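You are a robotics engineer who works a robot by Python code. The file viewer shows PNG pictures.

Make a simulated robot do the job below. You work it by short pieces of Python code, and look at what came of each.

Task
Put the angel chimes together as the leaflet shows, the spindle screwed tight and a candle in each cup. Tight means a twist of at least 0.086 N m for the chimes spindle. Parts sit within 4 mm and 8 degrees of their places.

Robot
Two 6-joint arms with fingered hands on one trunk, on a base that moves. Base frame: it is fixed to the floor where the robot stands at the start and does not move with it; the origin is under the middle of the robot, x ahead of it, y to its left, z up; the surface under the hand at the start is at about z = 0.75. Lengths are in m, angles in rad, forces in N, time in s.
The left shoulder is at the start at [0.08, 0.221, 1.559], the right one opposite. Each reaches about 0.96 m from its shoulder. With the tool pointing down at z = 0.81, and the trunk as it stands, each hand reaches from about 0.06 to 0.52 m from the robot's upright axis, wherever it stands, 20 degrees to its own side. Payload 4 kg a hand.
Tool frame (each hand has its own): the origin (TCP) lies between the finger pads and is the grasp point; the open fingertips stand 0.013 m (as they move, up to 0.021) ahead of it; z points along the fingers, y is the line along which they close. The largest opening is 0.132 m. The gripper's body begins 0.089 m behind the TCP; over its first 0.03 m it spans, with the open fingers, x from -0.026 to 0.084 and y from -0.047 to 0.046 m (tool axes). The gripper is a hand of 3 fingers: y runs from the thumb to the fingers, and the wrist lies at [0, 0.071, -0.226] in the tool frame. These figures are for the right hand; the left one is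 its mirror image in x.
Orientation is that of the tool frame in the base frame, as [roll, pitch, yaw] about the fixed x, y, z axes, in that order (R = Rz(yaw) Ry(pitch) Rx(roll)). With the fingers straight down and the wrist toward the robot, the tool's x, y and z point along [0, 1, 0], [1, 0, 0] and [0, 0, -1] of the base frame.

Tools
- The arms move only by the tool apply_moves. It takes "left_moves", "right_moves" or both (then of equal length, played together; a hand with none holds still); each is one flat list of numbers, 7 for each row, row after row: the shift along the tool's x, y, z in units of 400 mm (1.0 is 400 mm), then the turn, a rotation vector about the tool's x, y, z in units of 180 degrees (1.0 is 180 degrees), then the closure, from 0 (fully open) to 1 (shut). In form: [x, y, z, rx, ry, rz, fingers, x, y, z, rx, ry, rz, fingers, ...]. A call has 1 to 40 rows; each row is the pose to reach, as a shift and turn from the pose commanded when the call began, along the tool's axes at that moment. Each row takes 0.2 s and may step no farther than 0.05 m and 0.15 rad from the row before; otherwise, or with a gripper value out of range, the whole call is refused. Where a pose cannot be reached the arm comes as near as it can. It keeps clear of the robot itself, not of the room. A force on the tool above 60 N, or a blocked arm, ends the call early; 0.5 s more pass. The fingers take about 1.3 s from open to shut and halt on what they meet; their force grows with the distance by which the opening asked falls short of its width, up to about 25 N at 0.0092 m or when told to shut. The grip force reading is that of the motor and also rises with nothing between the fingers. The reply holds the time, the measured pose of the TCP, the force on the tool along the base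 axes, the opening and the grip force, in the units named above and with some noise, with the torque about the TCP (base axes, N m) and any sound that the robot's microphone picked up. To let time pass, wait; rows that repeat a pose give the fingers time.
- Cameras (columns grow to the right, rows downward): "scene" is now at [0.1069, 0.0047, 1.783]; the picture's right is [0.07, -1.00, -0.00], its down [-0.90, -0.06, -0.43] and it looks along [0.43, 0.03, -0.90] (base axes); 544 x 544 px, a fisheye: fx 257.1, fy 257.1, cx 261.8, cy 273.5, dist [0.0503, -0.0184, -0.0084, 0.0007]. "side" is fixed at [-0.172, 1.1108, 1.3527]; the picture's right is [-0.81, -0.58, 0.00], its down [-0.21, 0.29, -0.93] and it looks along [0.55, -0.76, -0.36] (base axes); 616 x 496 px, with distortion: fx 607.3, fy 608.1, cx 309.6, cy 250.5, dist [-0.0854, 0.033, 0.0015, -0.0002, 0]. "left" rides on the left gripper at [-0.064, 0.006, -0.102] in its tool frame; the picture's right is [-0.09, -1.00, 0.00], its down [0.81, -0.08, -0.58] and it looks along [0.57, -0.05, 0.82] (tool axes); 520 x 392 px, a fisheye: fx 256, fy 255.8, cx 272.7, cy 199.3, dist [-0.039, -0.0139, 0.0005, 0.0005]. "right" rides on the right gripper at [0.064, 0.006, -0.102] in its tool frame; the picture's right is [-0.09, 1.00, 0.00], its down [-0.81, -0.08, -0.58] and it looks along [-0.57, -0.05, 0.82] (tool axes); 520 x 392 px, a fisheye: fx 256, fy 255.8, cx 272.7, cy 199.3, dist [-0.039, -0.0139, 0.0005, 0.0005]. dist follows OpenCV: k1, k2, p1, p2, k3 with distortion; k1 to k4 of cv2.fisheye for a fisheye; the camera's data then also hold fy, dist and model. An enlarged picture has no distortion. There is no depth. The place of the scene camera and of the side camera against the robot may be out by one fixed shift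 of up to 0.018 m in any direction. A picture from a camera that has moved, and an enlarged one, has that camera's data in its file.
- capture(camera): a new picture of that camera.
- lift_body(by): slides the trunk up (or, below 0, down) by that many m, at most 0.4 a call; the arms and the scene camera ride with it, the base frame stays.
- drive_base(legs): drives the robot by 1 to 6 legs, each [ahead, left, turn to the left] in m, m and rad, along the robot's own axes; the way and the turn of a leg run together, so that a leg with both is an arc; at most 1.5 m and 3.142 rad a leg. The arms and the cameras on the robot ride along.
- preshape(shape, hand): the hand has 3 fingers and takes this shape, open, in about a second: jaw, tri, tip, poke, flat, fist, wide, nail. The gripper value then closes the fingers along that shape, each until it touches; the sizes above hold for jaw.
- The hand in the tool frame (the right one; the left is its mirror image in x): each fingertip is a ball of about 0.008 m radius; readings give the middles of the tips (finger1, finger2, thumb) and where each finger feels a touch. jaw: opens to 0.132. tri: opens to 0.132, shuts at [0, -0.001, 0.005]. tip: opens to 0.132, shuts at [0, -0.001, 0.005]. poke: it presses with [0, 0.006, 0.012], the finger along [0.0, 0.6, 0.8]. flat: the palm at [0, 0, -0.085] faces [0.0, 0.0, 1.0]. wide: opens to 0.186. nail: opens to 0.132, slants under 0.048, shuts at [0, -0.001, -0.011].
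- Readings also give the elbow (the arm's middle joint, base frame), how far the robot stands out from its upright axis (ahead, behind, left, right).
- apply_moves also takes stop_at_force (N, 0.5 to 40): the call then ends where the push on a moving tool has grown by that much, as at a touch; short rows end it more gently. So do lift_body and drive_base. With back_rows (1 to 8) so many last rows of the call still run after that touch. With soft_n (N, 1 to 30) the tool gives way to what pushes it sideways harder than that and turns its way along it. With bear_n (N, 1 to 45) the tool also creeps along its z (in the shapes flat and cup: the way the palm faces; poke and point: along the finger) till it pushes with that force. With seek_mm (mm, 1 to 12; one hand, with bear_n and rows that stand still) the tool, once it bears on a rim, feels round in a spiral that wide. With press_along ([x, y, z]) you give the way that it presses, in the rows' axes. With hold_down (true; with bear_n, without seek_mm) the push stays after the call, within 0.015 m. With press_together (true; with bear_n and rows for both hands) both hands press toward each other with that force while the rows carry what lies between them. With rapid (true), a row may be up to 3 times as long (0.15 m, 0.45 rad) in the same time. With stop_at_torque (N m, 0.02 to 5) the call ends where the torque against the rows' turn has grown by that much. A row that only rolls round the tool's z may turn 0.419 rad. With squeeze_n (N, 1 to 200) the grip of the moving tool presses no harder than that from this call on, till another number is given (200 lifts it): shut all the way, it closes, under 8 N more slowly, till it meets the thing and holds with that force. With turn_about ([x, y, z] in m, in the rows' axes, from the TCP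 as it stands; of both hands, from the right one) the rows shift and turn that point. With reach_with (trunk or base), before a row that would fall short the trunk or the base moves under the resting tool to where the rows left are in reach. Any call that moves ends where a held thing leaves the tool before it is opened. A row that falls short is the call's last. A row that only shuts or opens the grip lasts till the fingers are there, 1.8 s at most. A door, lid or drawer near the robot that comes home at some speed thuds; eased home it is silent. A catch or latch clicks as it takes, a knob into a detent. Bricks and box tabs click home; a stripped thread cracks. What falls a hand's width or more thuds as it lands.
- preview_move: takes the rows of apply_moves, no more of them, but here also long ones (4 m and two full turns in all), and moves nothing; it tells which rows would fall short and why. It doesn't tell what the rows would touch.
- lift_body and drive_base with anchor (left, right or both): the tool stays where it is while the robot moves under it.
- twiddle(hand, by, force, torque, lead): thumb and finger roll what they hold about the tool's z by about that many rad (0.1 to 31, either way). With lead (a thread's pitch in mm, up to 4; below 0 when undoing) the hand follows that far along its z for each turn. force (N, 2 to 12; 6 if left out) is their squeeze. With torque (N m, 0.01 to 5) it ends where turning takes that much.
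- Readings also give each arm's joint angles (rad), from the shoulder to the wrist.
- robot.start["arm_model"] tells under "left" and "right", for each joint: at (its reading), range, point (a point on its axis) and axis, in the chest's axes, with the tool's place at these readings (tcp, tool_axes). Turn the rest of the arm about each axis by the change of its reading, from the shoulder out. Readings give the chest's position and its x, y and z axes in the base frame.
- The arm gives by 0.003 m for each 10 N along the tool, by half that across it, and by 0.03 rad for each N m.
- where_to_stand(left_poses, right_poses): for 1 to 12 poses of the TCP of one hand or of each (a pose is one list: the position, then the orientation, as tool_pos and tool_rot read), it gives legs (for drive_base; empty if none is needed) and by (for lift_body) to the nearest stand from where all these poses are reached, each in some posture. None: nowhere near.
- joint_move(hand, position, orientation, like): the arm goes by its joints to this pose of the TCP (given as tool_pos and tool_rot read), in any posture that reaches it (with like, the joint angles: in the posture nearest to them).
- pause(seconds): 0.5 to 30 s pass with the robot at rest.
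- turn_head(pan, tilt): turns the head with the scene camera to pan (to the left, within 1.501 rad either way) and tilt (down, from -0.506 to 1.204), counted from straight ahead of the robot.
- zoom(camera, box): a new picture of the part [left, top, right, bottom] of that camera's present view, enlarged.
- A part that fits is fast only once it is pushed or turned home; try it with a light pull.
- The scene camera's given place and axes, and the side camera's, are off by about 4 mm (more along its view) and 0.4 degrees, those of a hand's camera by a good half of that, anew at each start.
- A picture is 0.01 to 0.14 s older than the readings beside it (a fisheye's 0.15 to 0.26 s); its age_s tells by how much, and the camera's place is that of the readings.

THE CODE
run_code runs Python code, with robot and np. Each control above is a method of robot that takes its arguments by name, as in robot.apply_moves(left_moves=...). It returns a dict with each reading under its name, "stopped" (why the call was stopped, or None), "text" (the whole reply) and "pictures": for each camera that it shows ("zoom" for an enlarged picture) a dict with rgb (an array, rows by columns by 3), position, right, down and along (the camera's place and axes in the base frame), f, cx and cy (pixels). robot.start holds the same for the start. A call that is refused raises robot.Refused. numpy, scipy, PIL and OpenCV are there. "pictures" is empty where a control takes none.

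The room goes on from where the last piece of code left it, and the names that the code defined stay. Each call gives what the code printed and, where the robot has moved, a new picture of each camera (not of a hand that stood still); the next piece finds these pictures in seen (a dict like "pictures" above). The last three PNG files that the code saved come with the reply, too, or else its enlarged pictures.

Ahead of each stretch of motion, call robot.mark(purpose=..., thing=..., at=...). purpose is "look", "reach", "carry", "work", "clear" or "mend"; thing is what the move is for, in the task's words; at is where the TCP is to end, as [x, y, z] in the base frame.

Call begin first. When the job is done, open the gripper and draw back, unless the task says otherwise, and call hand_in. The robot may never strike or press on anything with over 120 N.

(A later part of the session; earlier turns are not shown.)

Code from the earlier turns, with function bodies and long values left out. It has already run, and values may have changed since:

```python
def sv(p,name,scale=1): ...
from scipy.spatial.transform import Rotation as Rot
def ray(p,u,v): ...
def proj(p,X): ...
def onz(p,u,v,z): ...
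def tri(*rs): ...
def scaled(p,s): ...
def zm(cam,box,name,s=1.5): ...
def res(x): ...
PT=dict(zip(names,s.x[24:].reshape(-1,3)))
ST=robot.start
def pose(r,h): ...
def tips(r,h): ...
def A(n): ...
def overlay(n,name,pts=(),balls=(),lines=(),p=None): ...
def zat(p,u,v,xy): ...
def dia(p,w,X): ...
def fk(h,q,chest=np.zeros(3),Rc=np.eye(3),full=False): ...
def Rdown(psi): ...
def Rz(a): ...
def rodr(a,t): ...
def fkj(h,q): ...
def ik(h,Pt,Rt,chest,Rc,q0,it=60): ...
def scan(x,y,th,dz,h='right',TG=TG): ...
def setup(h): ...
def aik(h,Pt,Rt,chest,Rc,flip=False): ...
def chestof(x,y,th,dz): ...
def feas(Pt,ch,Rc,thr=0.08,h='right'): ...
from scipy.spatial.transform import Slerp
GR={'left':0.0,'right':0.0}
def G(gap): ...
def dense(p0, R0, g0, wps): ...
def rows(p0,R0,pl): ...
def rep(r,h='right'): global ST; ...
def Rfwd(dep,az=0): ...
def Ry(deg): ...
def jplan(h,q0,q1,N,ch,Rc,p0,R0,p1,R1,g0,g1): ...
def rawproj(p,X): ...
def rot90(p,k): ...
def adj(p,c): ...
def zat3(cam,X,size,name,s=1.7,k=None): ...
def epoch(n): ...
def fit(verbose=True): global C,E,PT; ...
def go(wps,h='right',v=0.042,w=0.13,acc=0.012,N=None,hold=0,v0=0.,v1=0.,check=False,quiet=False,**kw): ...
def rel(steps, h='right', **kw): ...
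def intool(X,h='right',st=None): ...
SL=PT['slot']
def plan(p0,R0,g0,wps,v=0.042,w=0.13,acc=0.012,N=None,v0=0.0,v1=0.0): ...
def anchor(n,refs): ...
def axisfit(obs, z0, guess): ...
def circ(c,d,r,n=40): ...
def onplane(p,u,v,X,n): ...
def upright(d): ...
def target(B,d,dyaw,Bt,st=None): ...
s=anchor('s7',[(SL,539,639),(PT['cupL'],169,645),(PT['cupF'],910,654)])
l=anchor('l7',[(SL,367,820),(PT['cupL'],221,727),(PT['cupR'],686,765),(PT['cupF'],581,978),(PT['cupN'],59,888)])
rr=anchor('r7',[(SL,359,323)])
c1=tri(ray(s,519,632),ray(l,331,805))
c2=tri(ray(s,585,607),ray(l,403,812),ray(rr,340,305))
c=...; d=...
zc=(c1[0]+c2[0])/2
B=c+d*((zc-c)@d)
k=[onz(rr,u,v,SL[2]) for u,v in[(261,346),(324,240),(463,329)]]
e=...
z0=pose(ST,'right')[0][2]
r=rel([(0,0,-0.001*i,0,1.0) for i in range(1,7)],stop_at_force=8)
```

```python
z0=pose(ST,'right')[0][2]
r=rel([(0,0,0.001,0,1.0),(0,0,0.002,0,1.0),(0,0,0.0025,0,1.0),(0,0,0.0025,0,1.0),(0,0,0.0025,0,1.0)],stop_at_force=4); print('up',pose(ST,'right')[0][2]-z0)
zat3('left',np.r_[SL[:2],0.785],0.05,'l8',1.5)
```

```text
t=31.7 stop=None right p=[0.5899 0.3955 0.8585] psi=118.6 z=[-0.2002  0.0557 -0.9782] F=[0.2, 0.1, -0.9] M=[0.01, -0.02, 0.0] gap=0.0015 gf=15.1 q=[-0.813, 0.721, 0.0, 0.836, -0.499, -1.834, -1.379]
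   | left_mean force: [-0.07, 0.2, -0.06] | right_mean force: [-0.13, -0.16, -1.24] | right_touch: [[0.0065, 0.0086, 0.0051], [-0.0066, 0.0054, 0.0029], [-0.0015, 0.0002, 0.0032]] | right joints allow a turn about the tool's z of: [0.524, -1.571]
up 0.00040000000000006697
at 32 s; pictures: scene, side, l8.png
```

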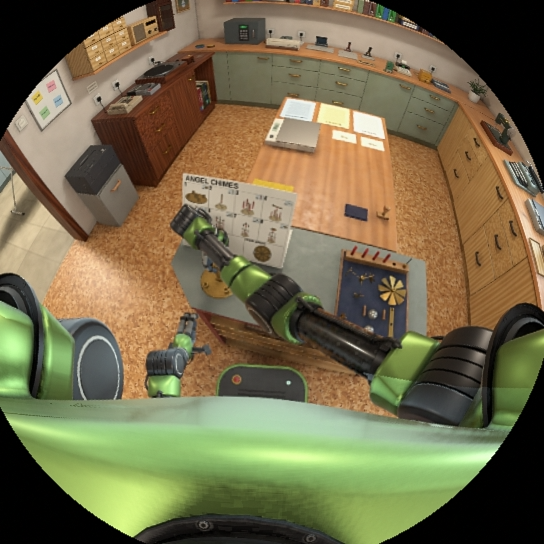

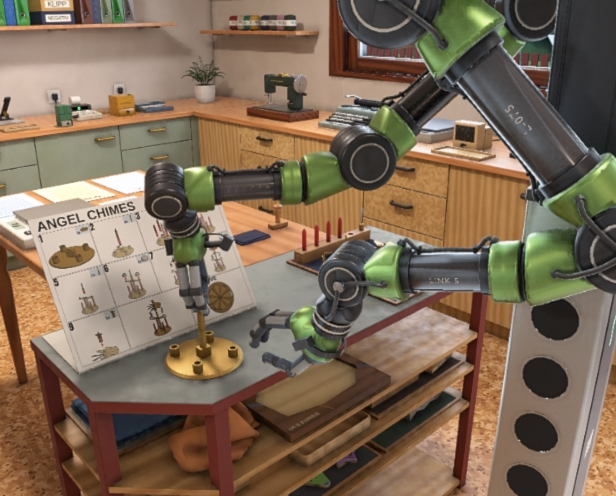

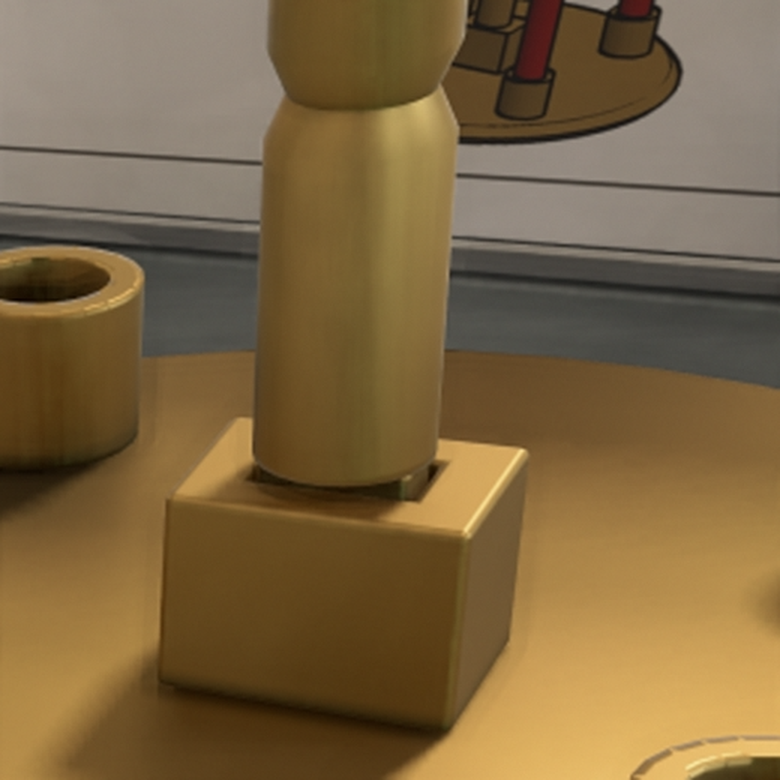

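```python
z0=pose(ST,'right')[0][2]
r=rel([(0,0,-0.0012*i,0,1.0) for i in range(1,11)],stop_at_force=16); print(r['right_fingertips'],'down',z0-pose(ST,'right')[0][2])
zat3('left',np.r_[SL[:2],0.785],0.05,'l8',1.5)
```

```text
t=34.0 stop=None right p=[0.5917 0.3945 0.8545] psi=118.7 z=[-0.2005  0.0599 -0.9779] F=[0.1, -2.0, 13.3] M=[0.05, 0.06, -0.01] gap=0.0015 gf=15.4 q=[-0.81, 0.726, 0.0, 0.806, -0.494, -1.808, -1.37]
   | right_touch: [[0.0068, 0.0106, 0.0025], [-0.0048, 0.0065, -0.0028], [-0.0016, 0.001, 0.0016]] | right joints allow a turn about the tool's z of: [0.349, -1.571]
[[0.0121, 0.0084, 0.0055], [-0.0125, -0.0003, 0.0015], [0.0006, -0.0038, 0.0007]] down 0.0040000000000000036
at 34 s; pictures: scene, right, side, l8.png
```

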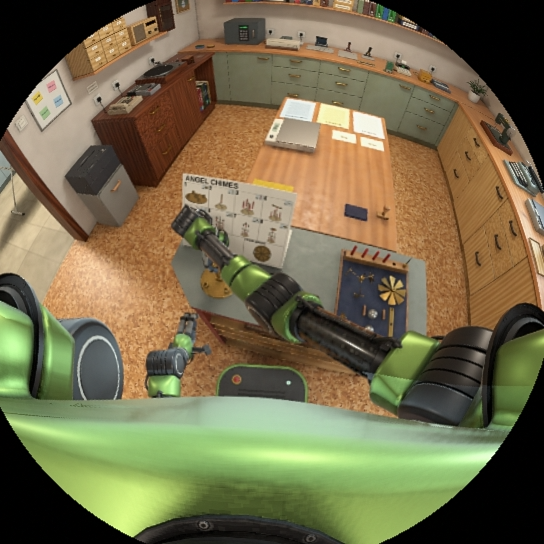

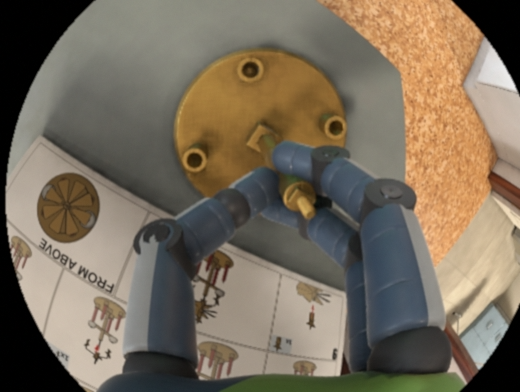

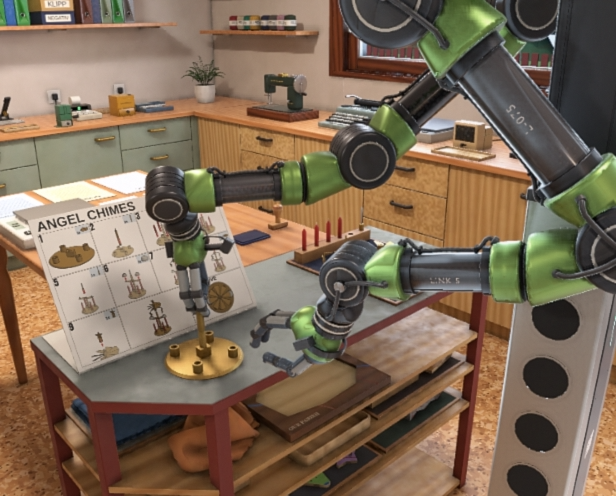

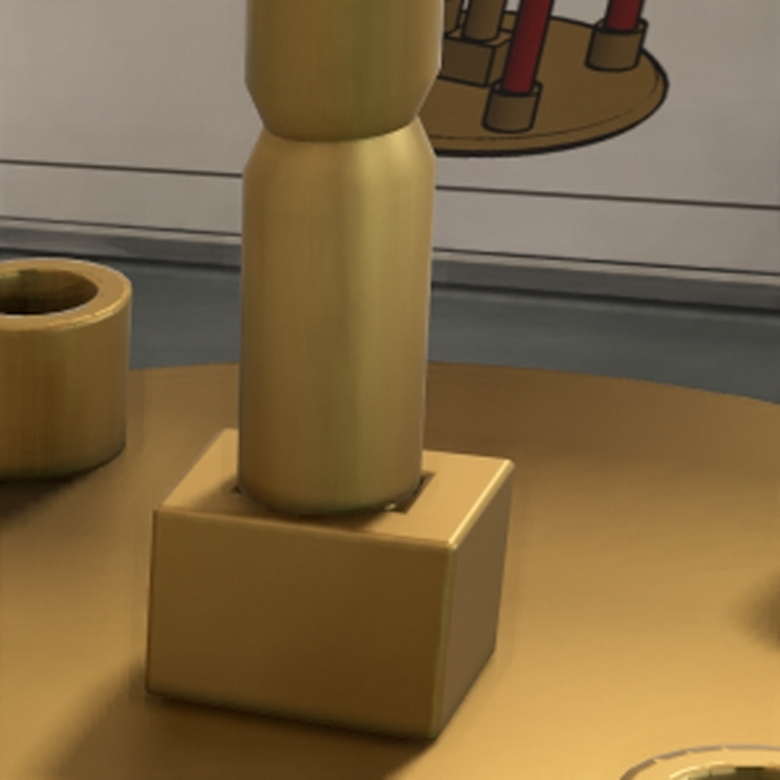

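```python
robot.mark(purpose='clear',thing='post',at=[0.591,0.395,0.92])
r=rel([(0,0,0.004,0,1.0),(0,0,0.007,0,1.0),(0,0,0.007,0,G(0.012)),(0,0,0.007,0,G(0.036))]); print(r['right_fingertips'])
zat3('left',np.r_[SL[:2],0.82],0.12,'l8',1.5)
```

```text
t=37.4 stop=None right p=[0.5919 0.3943 0.8533] psi=118.5 z=[-0.1986  0.0537 -0.9786] F=[0.4, 0.3, -2.3] M=[-0.08, -0.2, -0.11] gap=0.0364 gf=0.0 q=[-0.812, 0.726, 0.0, 0.806, -0.499, -1.815, -1.367]
   | left_mean force: [0.08, -0.04, -0.05] | right_mean force: [0.82, -3.45, -3.26] | right_touch: [[0.007, 0.033, 0.0033], [-0.0071, 0.0298, 0.0055], -] | right joints allow a turn about the tool's z of: [0.524, -1.571]
[[0.0121, 0.0316, 0.0058], [-0.0118, 0.0217, 0.0053], [0.0, -0.0271, 0.0043]]
at 37 s; pictures: scene, right, side, l8.png
```

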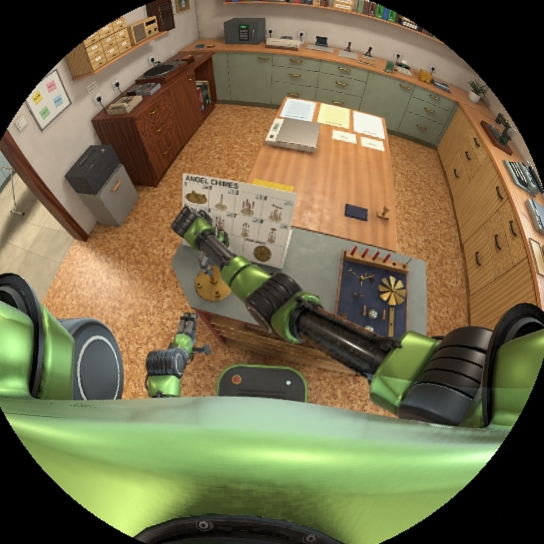

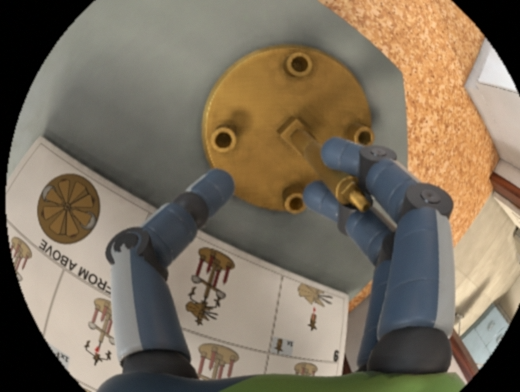

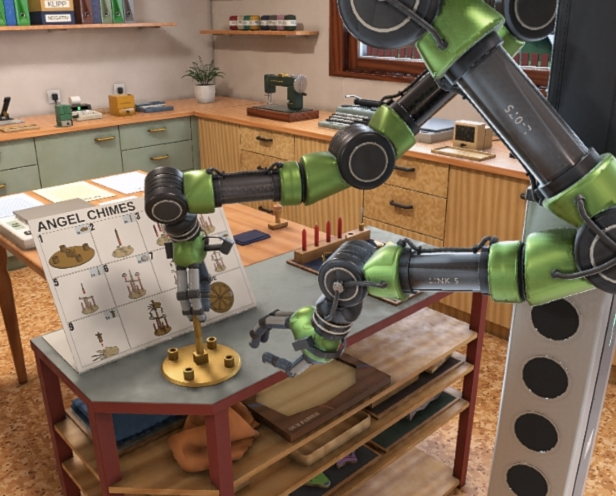

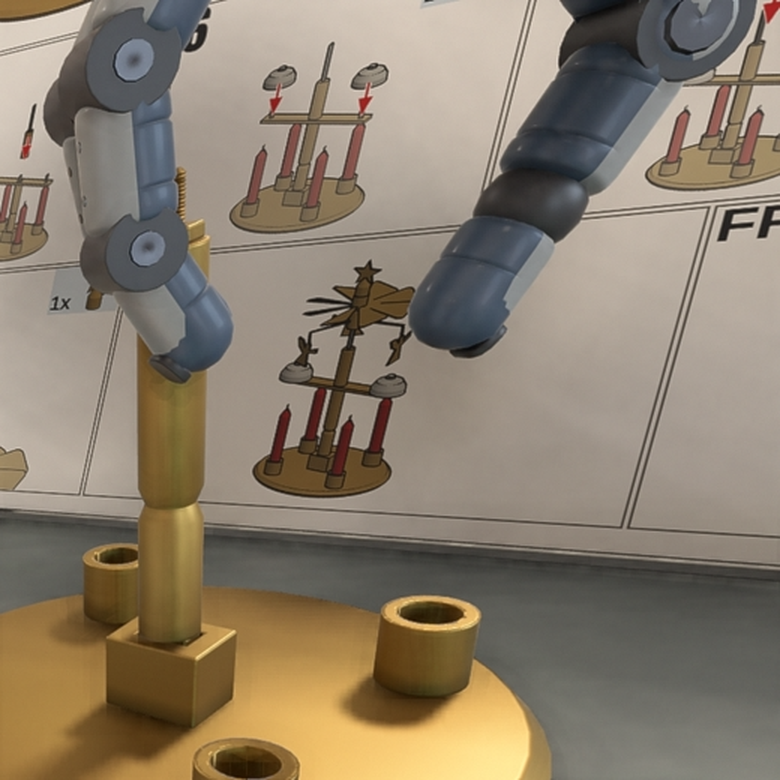

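```python
r=robot.pause(seconds=0.6); rep(r); print(r['right_fingertips'])
zat3('side',(0.578,0.415,0.805),0.18,'s9',1.7); zat3('left',(0.578,0.415,0.81),0.18,'l9',2); zat3('right',(0.575,0.415,0.84),0.10,'r9',1.9)
```

```text
t=38.0 stop=None right p=[0.5917 0.3944 0.8532] psi=118.4 z=[-0.1985  0.0541 -0.9786] F=[0.2, 0.5, -1.9] M=[-0.05, -0.19, -0.15] gap=0.0363 gf=0.0 q=[-0.812, 0.726, 0.0, 0.806, -0.497, -1.815, -1.365]
   | left_mean force: [0.03, 0.27, -0.16] | right_mean force: [-0.27, 0.32, -3.2] | right_touch: [[0.0073, 0.0333, 0.0039], [-0.0066, 0.0289, 0.006], -]
[[0.0124, 0.031, 0.006], [-0.0118, 0.0217, 0.0053], [0.0, -0.0271, 0.0043]]
at 38 s; pictures: scene, side, s9.png, l9.png, r9.png
```

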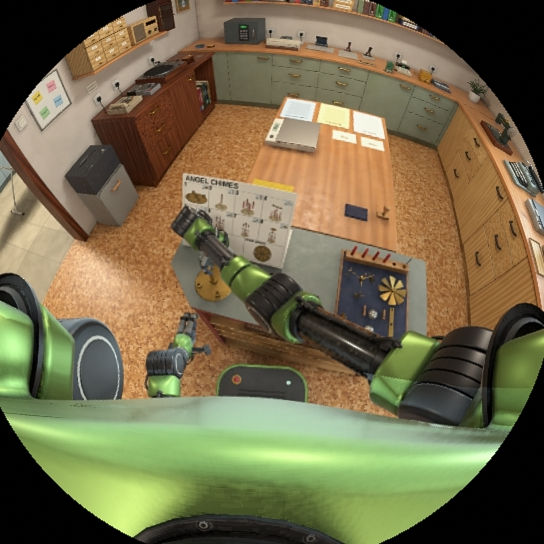

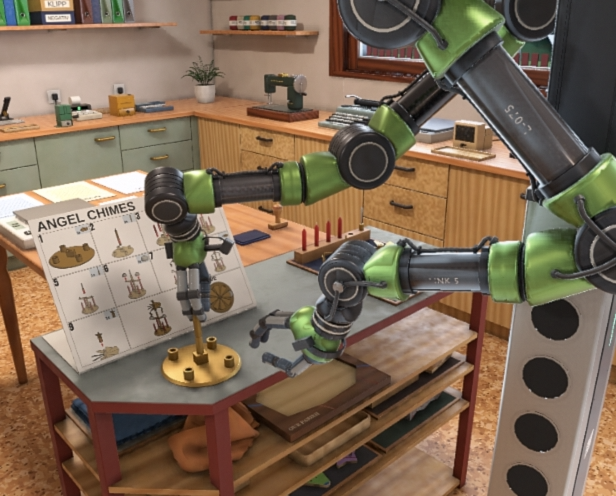

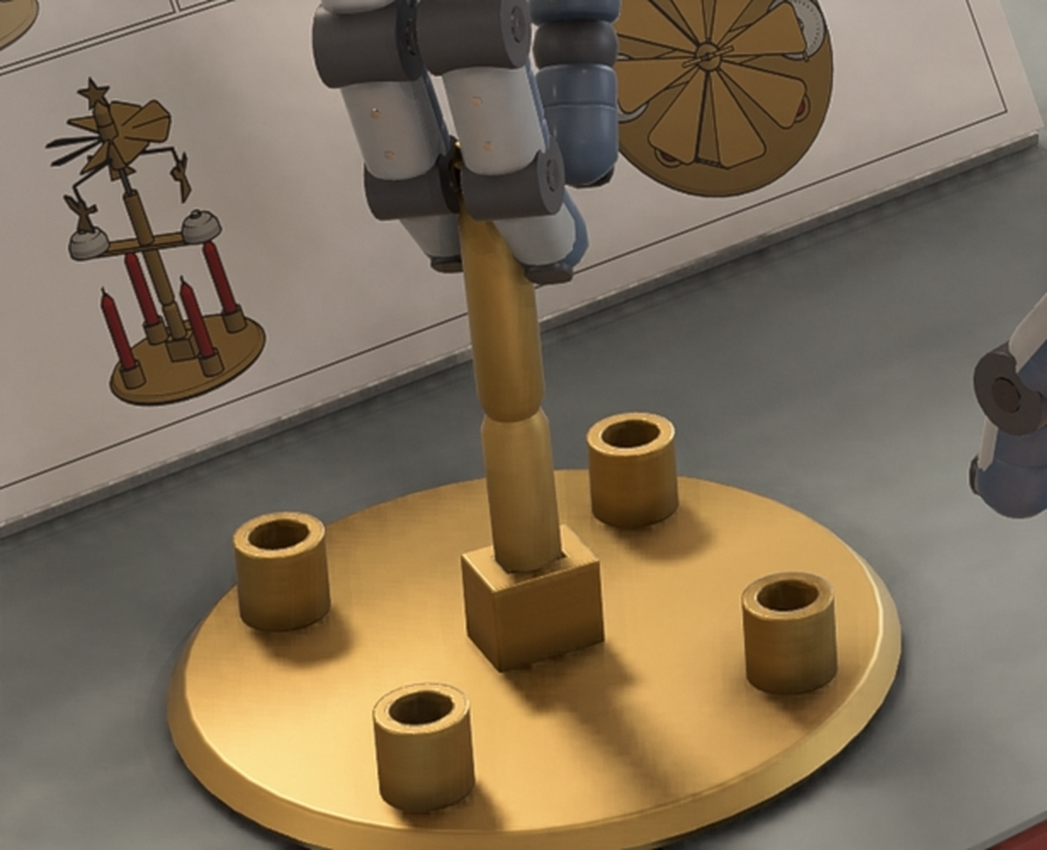

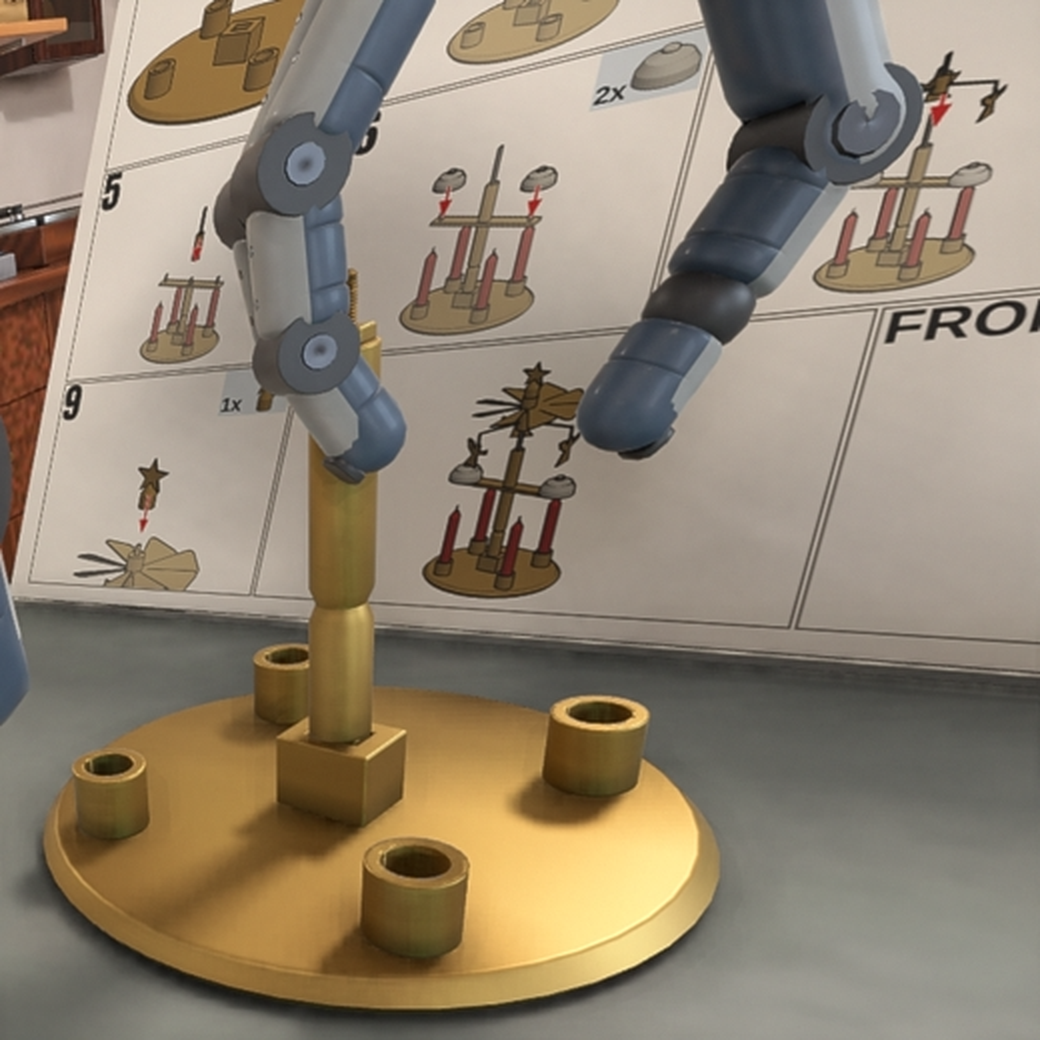

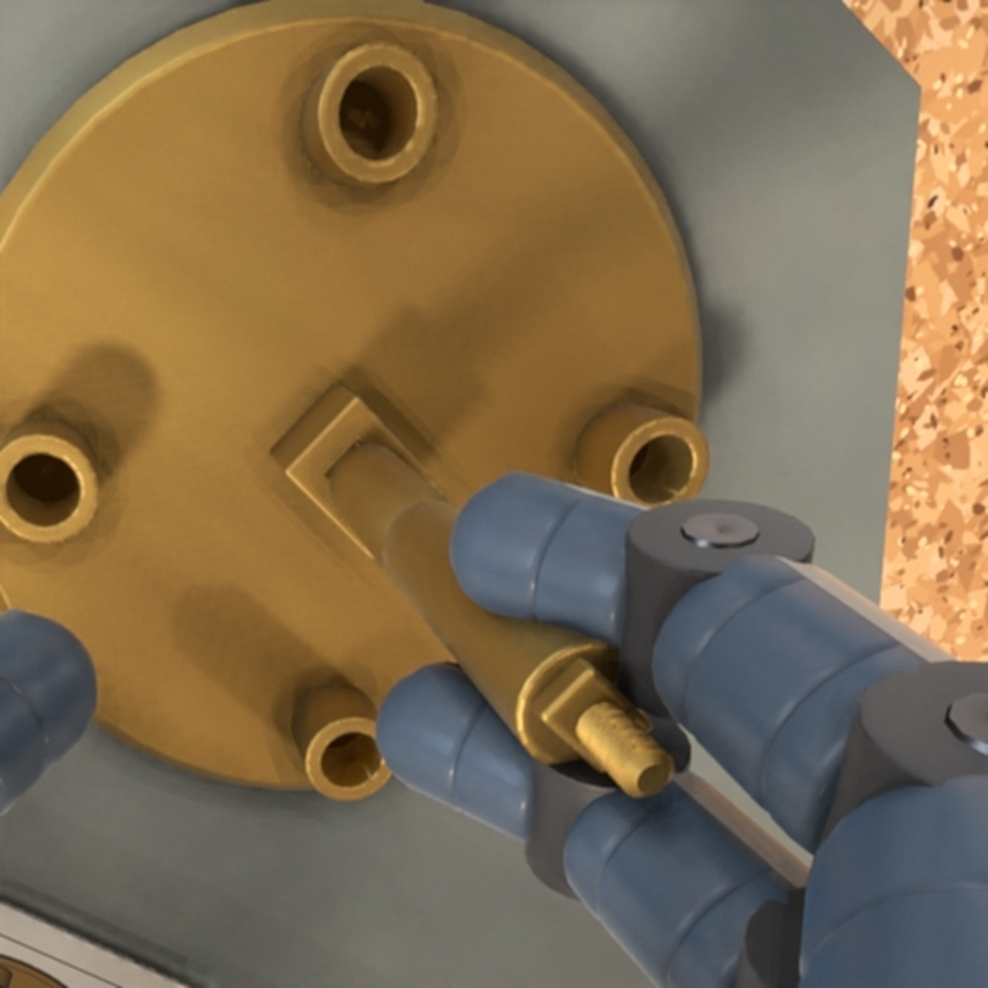

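```python
s=A('s9'); l=A('l9')
cu=np.array([tri(ray(s,*a),ray(l,*b))[0] for a,b in[((280,534),(289,656)),((631,432),(601,712)),((789,595),(415,860)),((421,707),(110,764))]]); print(cu,cu.mean(0))
n=np.cross(cu[1]-cu[3],cu[0]-cu[2]); n/=np.linalg.norm(n); print('normal',n,'yaw',np.degrees(np.arctan2(*(cu[0]+cu[3]-cu[1]-cu[2])[1::-1])))
c,d=axisfit([(s,526,545,0),(s,517,450,0),(s,509,380,0),(s,499,280,0),(l,341,725,0),(l,341,640,0),(l,342,580,0),(l,343,490,0)],0.78,cu.mean(0)); print(c,d)
for z in(0.85,0.87): print(intool(c+d*(z-0.78)/d[2]))
```

```text
[[0.6236 0.4442 0.7771]
 [0.594  0.37   0.7773]
 [0.5193 0.4001 0.7775]
 [0.5499 0.4739 0.777 ]] [0.5717 0.4221 0.7773]
normal [0.0021 0.0042 1.    ] yaw 67.8570332716744
axis res mm [-0.05  0.11 -0.06 -0.    0.06 -0.1  -0.    0.04]
[0.5725 0.4223 0.78  ] [0.0128 0.0195 0.9997]
[0.001  0.0337 0.0084]
[ 0.0035  0.0368 -0.0112]
at 38 s; pictures: none, as the robot has not moved
```

```python
p,R=pose(ST,'right'); u=np.r_[R[:2,1],0]; u/=np.linalg.norm(u)
robot.mark(purpose='mend',thing='post',at=[float(x) for x in p+0.016*u-[0,0,0.03]])
st=[(0,0,-0.003,0,GR['right']),(0,0,-0.006,0,GR['right'])]+[(*(u[:2]*0.002*i),-0.006-0.0032*i,0,GR['right']) for i in range(1,8)]
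r=rel(st,stop_at_force=25); print(r['right_fingertips'])
zat3('left',(0.572,0.422,0.81),0.18,'l9',1.7); zat3('right',(0.572,0.422,0.83),0.10,'r9',1.7)
```

```text
t=40.1 stop=stopped in row 8 (right hand): the force on the tool changed by as much as was asked; the commanded pose now lies on the row's line, as far along as the tool got right p=[0.5918 0.4014 0.8473] psi=118.3 z=[-0.1864  0.0817 -0.9791] F=[-2.1, -4.3, 3.1] M=[0.11, -0.57, -0.07] gap=0.0348 gf=0.1 q=[-0.815, 0.726, 0.0, 0.794, -0.482, -1.782, -1.339]
   | right_touch: [[0.0073, 0.025, -0.0002], [-0.0064, 0.0233, 0.01], -] | right joints allow a turn about the tool's z of: [0.349, -1.571] | stopped in row 8 (right hand): the force on the tool changed by as much as was asked; the commanded pose now lies on the row's line, as far along as the tool got
[[0.012, 0.0215, 0.0035], [-0.0121, 0.0218, 0.0041], [0.0, -0.0271, 0.0043]]
at 40 s; pictures: scene, right, side, l9.png, r9.png
```

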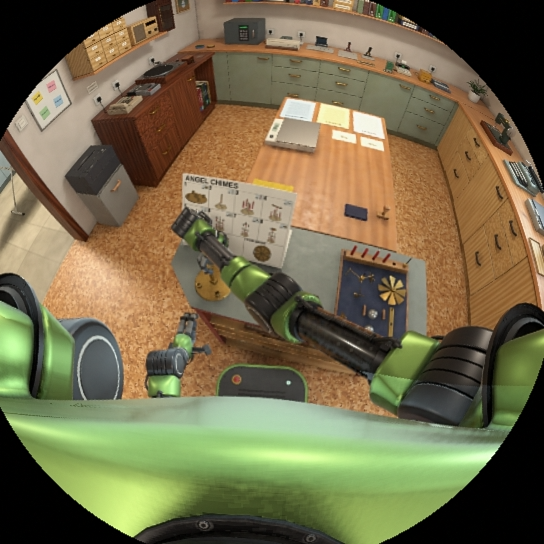

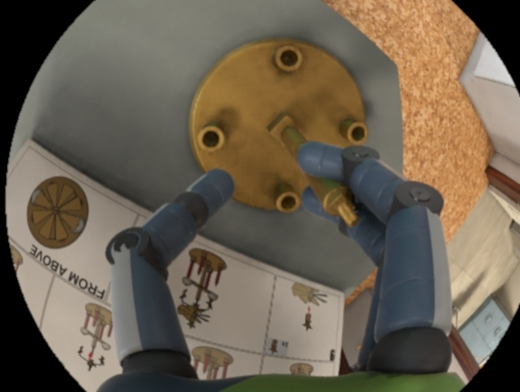

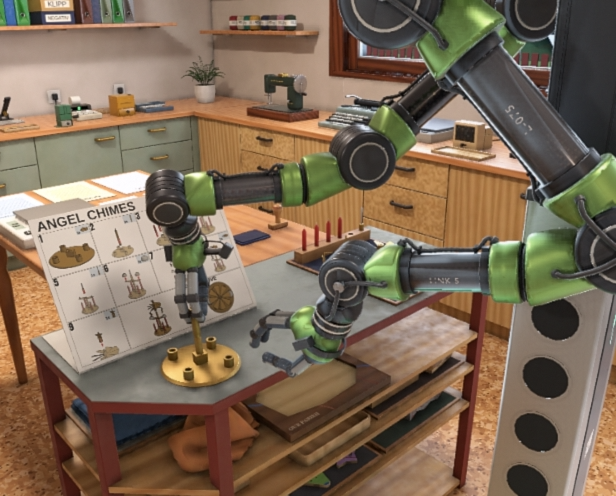

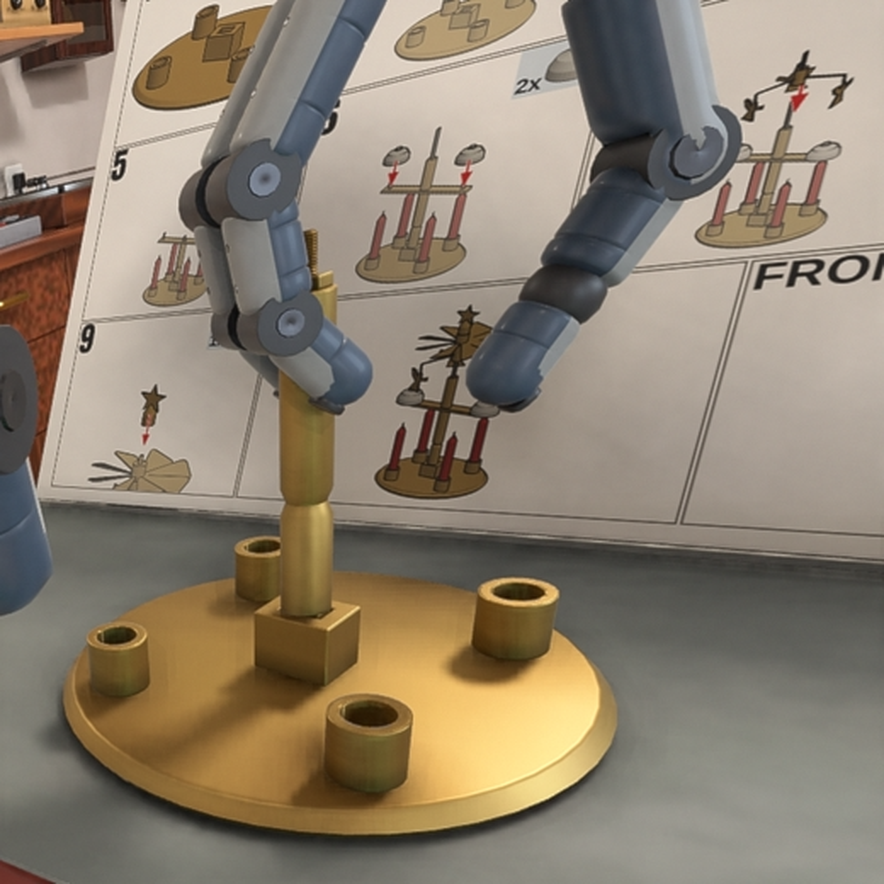

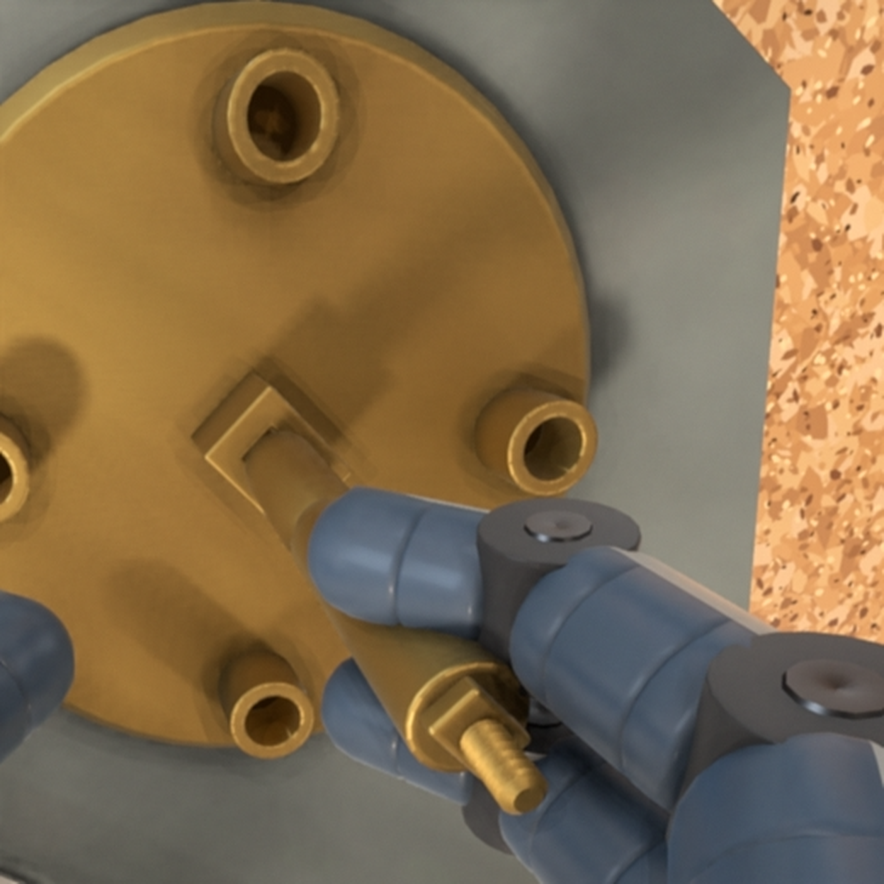

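```python
r=robot.pause(seconds=0.6); rep(r); print(r['right_fingertips'])
p,R=pose(ST,'right'); ct=np.array([0.0005,0.0245,0.003]); CP=p+R@ct; print(CP)
ch=np.array(ST['chest position']); Rc=np.array(ST['chest axes']).T
def Rx(deg): return Rot.from_euler('x',deg,degrees=True).as_matrix()
for tilt in(0,10):
    print(tilt,[(psi,round(float(aik('right',CP-Rdown(psi)@Rx(tilt)@ct,Rdown(psi)@Rx(tilt),ch,Rc)[1]),2)) for psi in range(120,241,10)], Rx(tilt).T@[0,0,-1])
print(aik('right',CP-Rdown(215)@ct,Rdown(215),ch,Rc))
```

```text
t=40.7 stop=None right p=[0.5923 0.4012 0.8476] psi=118.3 z=[-0.1827  0.0794 -0.98  ] F=[-0.6, -4.6, 3.6] M=[0.09, -0.62, -0.12] gap=0.0346 gf=0.0 q=[-0.815, 0.728, 0.0, 0.789, -0.485, -1.782, -1.337]
   | left_mean force: [-0.2, -0.09, 0.0] | right_mean force: [-1.07, -4.73, 3.16] | right_touch: [[0.0082, 0.0266, -0.0002], [-0.0067, 0.0241, 0.0097], -]
[[0.0117, 0.022, 0.0038], [-0.012, 0.0227, 0.0043], [0.0, -0.0271, 0.0043]]
[0.5798 0.4225 0.8486]
0 [(120, 0.23), (130, 0.32), (140, 0.41), (150, 0.5), (160, 0.6), (170, 0.66), (180, 0.7), (190, 0.63), (200, 0.43), (210, 0.23), (220, 0.01), (230, -0.06), (240, 0.16)] [ 0.  0. -1.]
10 [(120, 0.21), (130, 0.29), (140, 0.39), (150, 0.49), (160, 0.61), (170, 0.72), (180, 0.78), (190, 0.73), (200, 0.52), (210, 0.29), (220, 0.04), (230, -0.05), (240, 0.21)] [ 0.     -0.1736 -0.9848]
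(array([-0.8245,  0.4579,  0.    ,  1.2321, -0.1633, -1.0117, -2.8835]), np.float64(0.11843274511550916))
at 41 s; pictures: scene, side
```

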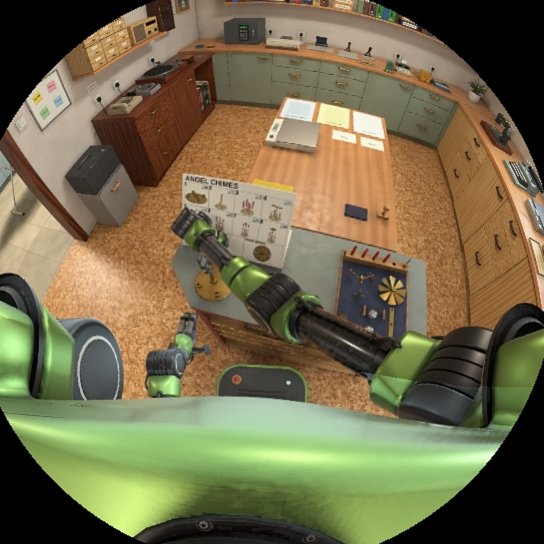

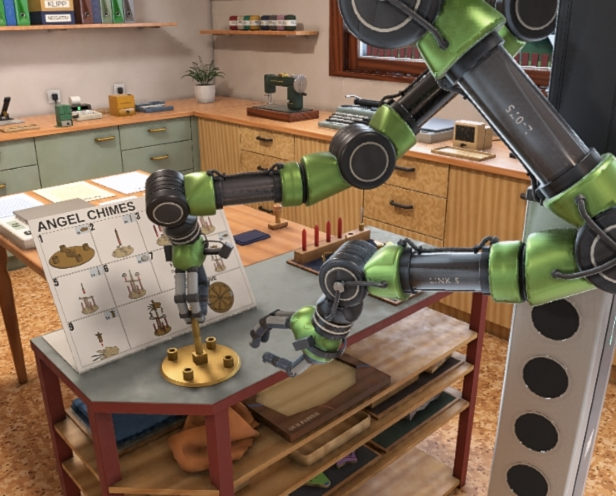

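```python
def about(ct,dC,Rt,n,g=None,**kw):
    p0,R0=pose(ST,'right'); C0=p0+R0@ct; sl=Slerp([0,1],Rot.from_matrix(np.array([R0,Rt]))); g0=GR['right']; g=g0 if g is None else g; pl=[]
    for t in np.arange(1,n+1)/n:
        R=sl(t).as_matrix(); pl.append((C0+t*np.array(dC)-R@ct,R,g0+t*(g-g0)))
    pl+=[pl[-1]]*2
    r=robot.apply_moves(right_moves=rows(p0,R0,pl),**kw); GR['right']=g; rep(r); print(r['right_fingertips']); p,R=pose(r,'right'); print('point',p+R@ct); return r
robot.mark(purpose='mend',thing='post',at=[0.596,0.409,0.85])
r=about(ct,(-0.004,-0.001,-0.002),Rdown(153),9,stop_at_force=14)
zat3('left',(0.572,0.422,0.81),0.18,'l9',1.7); zat3('right',(0.572,0.422,0.83),0.10,'r9',1.7)
```

```text
t=43.5 stop=None right p=[0.5943 0.4106 0.8487] psi=153.3 z=[-0.022  -0.0069 -0.9997] F=[-2.4, 1.4, 0.6] M=[0.04, -0.02, 0.0] gap=0.0369 gf=0.2 q=[-0.894, 0.562, 0.0, 1.066, -0.667, -1.499, -1.775]
   | left_mean force: [0.23, 0.16, -0.13] | right_mean force: [-1.37, 1.4, -0.18] | right_touch: [[0.0062, 0.0241, 0.0048], [-0.0048, 0.023, 0.0058], -] | right joints allow a turn about the tool's z of: [1.047, -1.047]
[[0.0119, 0.0275, 0.0051], [-0.0115, 0.0268, 0.0045], [0.0, -0.0271, 0.0043]]
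point [0.5721 0.4211 0.8461]
at 44 s; pictures: scene, right, side, l9.png, r9.png
```

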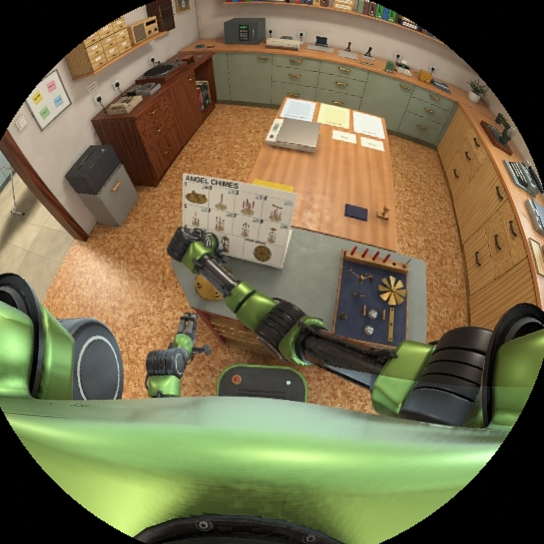

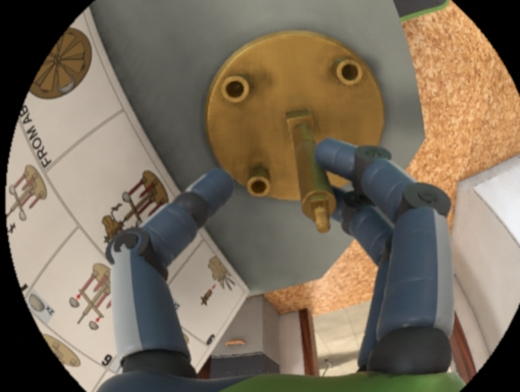

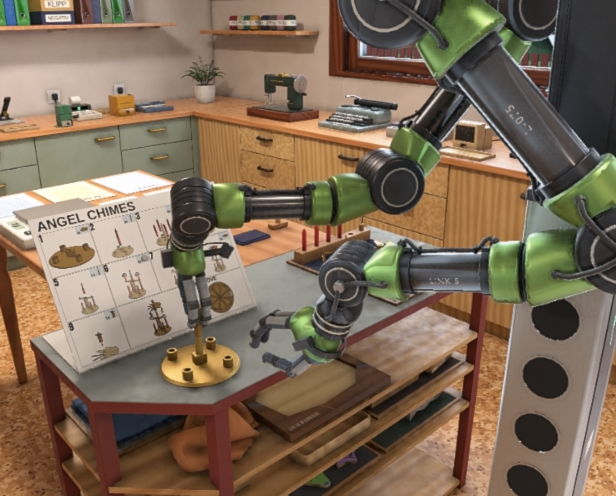

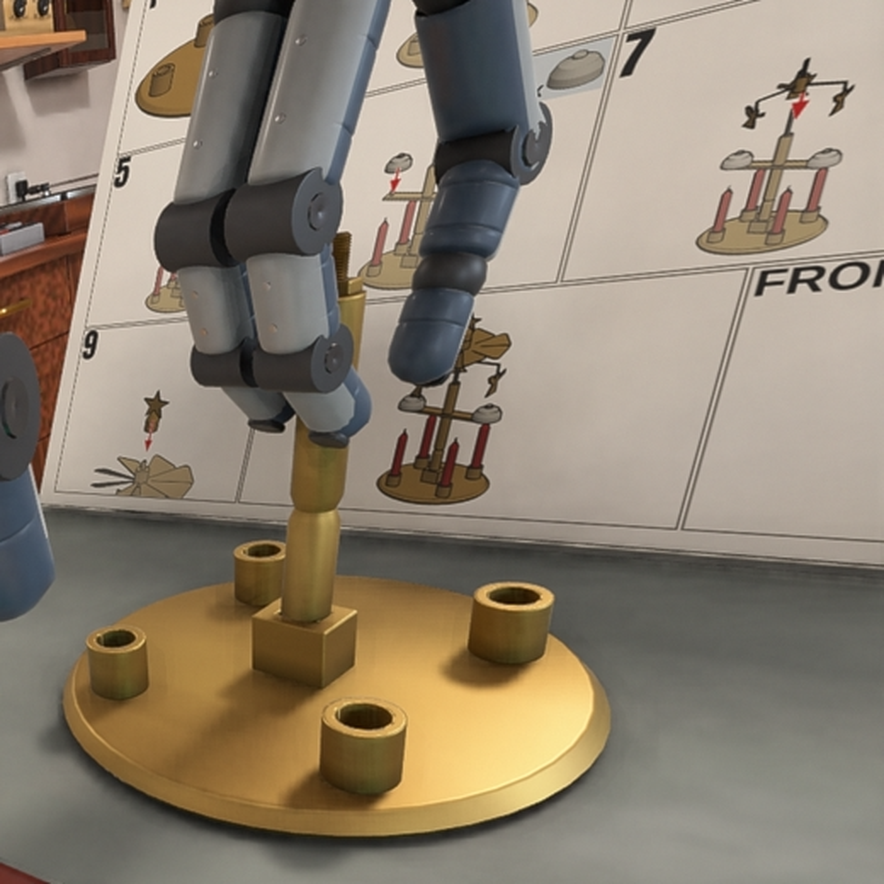

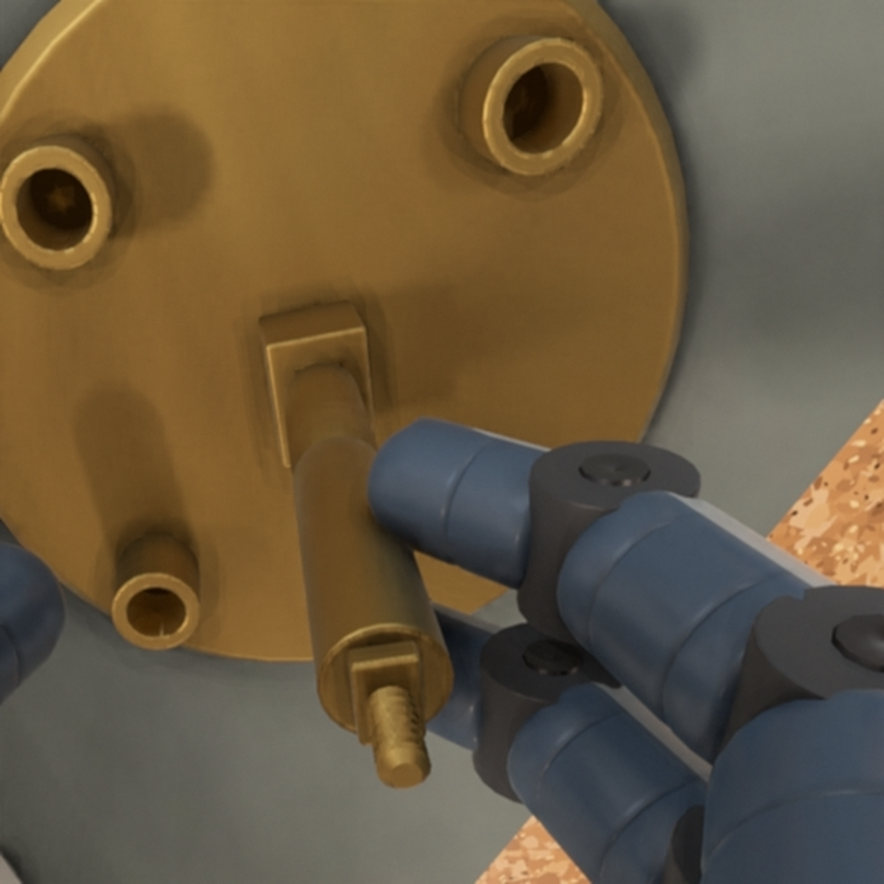

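```python
p,R=pose(ST,'right'); u=np.r_[R[:2,1],0]; u/=np.linalg.norm(u)
robot.mark(purpose='clear',thing='post',at=[float(x) for x in p+0.017*u+[0,0,0.08]])
r=rel([(*(u[:2]*d),0,0,GR['right']) for d in(0.004,0.010,0.016,0.018)],stop_at_force=6); print(r['right_fingertips'])
if r['stopped'] is None and 'right_touch' not in r:
    p,R=pose(ST,'right'); r=go([(p+[0,0,0.08],Rdown(150),GR['right'])],v=0.03)
    r=robot.preshape(shape='tip',hand='right'); GR['right']=0; rep(r); print(r['right_fingertips'])
zat3('left',(0.572,0.422,0.81),0.18,'l10',2); zat3('side',(0.572,0.422,0.81),0.18,'s10',1.7)
```

```text
t=44.8 stop=None right p=[0.5805 0.4193 0.8493] psi=153.3 z=[-0.022  -0.0069 -0.9997] F=[0.4, 0.9, -0.1] M=[-0.03, 0.0, 0.0] gap=0.0356 gf=0.0 q=[-0.925, 0.553, 0.0, 1.082, -0.672, -1.522, -1.754]
   | right joints allow a turn about the tool's z of: [1.222, -1.047]
[[0.0125, 0.0258, 0.0047], [-0.0121, 0.0251, 0.0066], [0.0, -0.0271, 0.0043]]
t=46.5 stop=None right p=[0.5813 0.4202 0.9283] psi=150.1 z=[ 0.002   0.0023 -1.    ] F=[0.4, 0.0, 0.1] M=[-0.02, 0.02, -0.02] gap=0.0353 gf=0.0 q=[-0.93, 0.565, 0.0, 1.29, -0.703, -1.714, -1.836]
   | right joints allow a turn about the tool's z of: [0.524, -1.222]
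t=47.4 stop=None right p=[0.5813 0.4202 0.9283] psi=150.1 z=[ 0.002   0.0023 -1.    ] F=[0.2, 0.3, 0.0] M=[-0.02, 0.0, -0.01] gap=0.1306 gf=0.2 q=[-0.93, 0.565, 0.0, 1.29, -0.703, -1.714, -1.836]
[[0.0122, 0.0718, 0.0059], [-0.0124, 0.0707, 0.0064], [0.0004, -0.0741, 0.0047]]
at 47 s; pictures: scene, right, side, l10.png, s10.png
```

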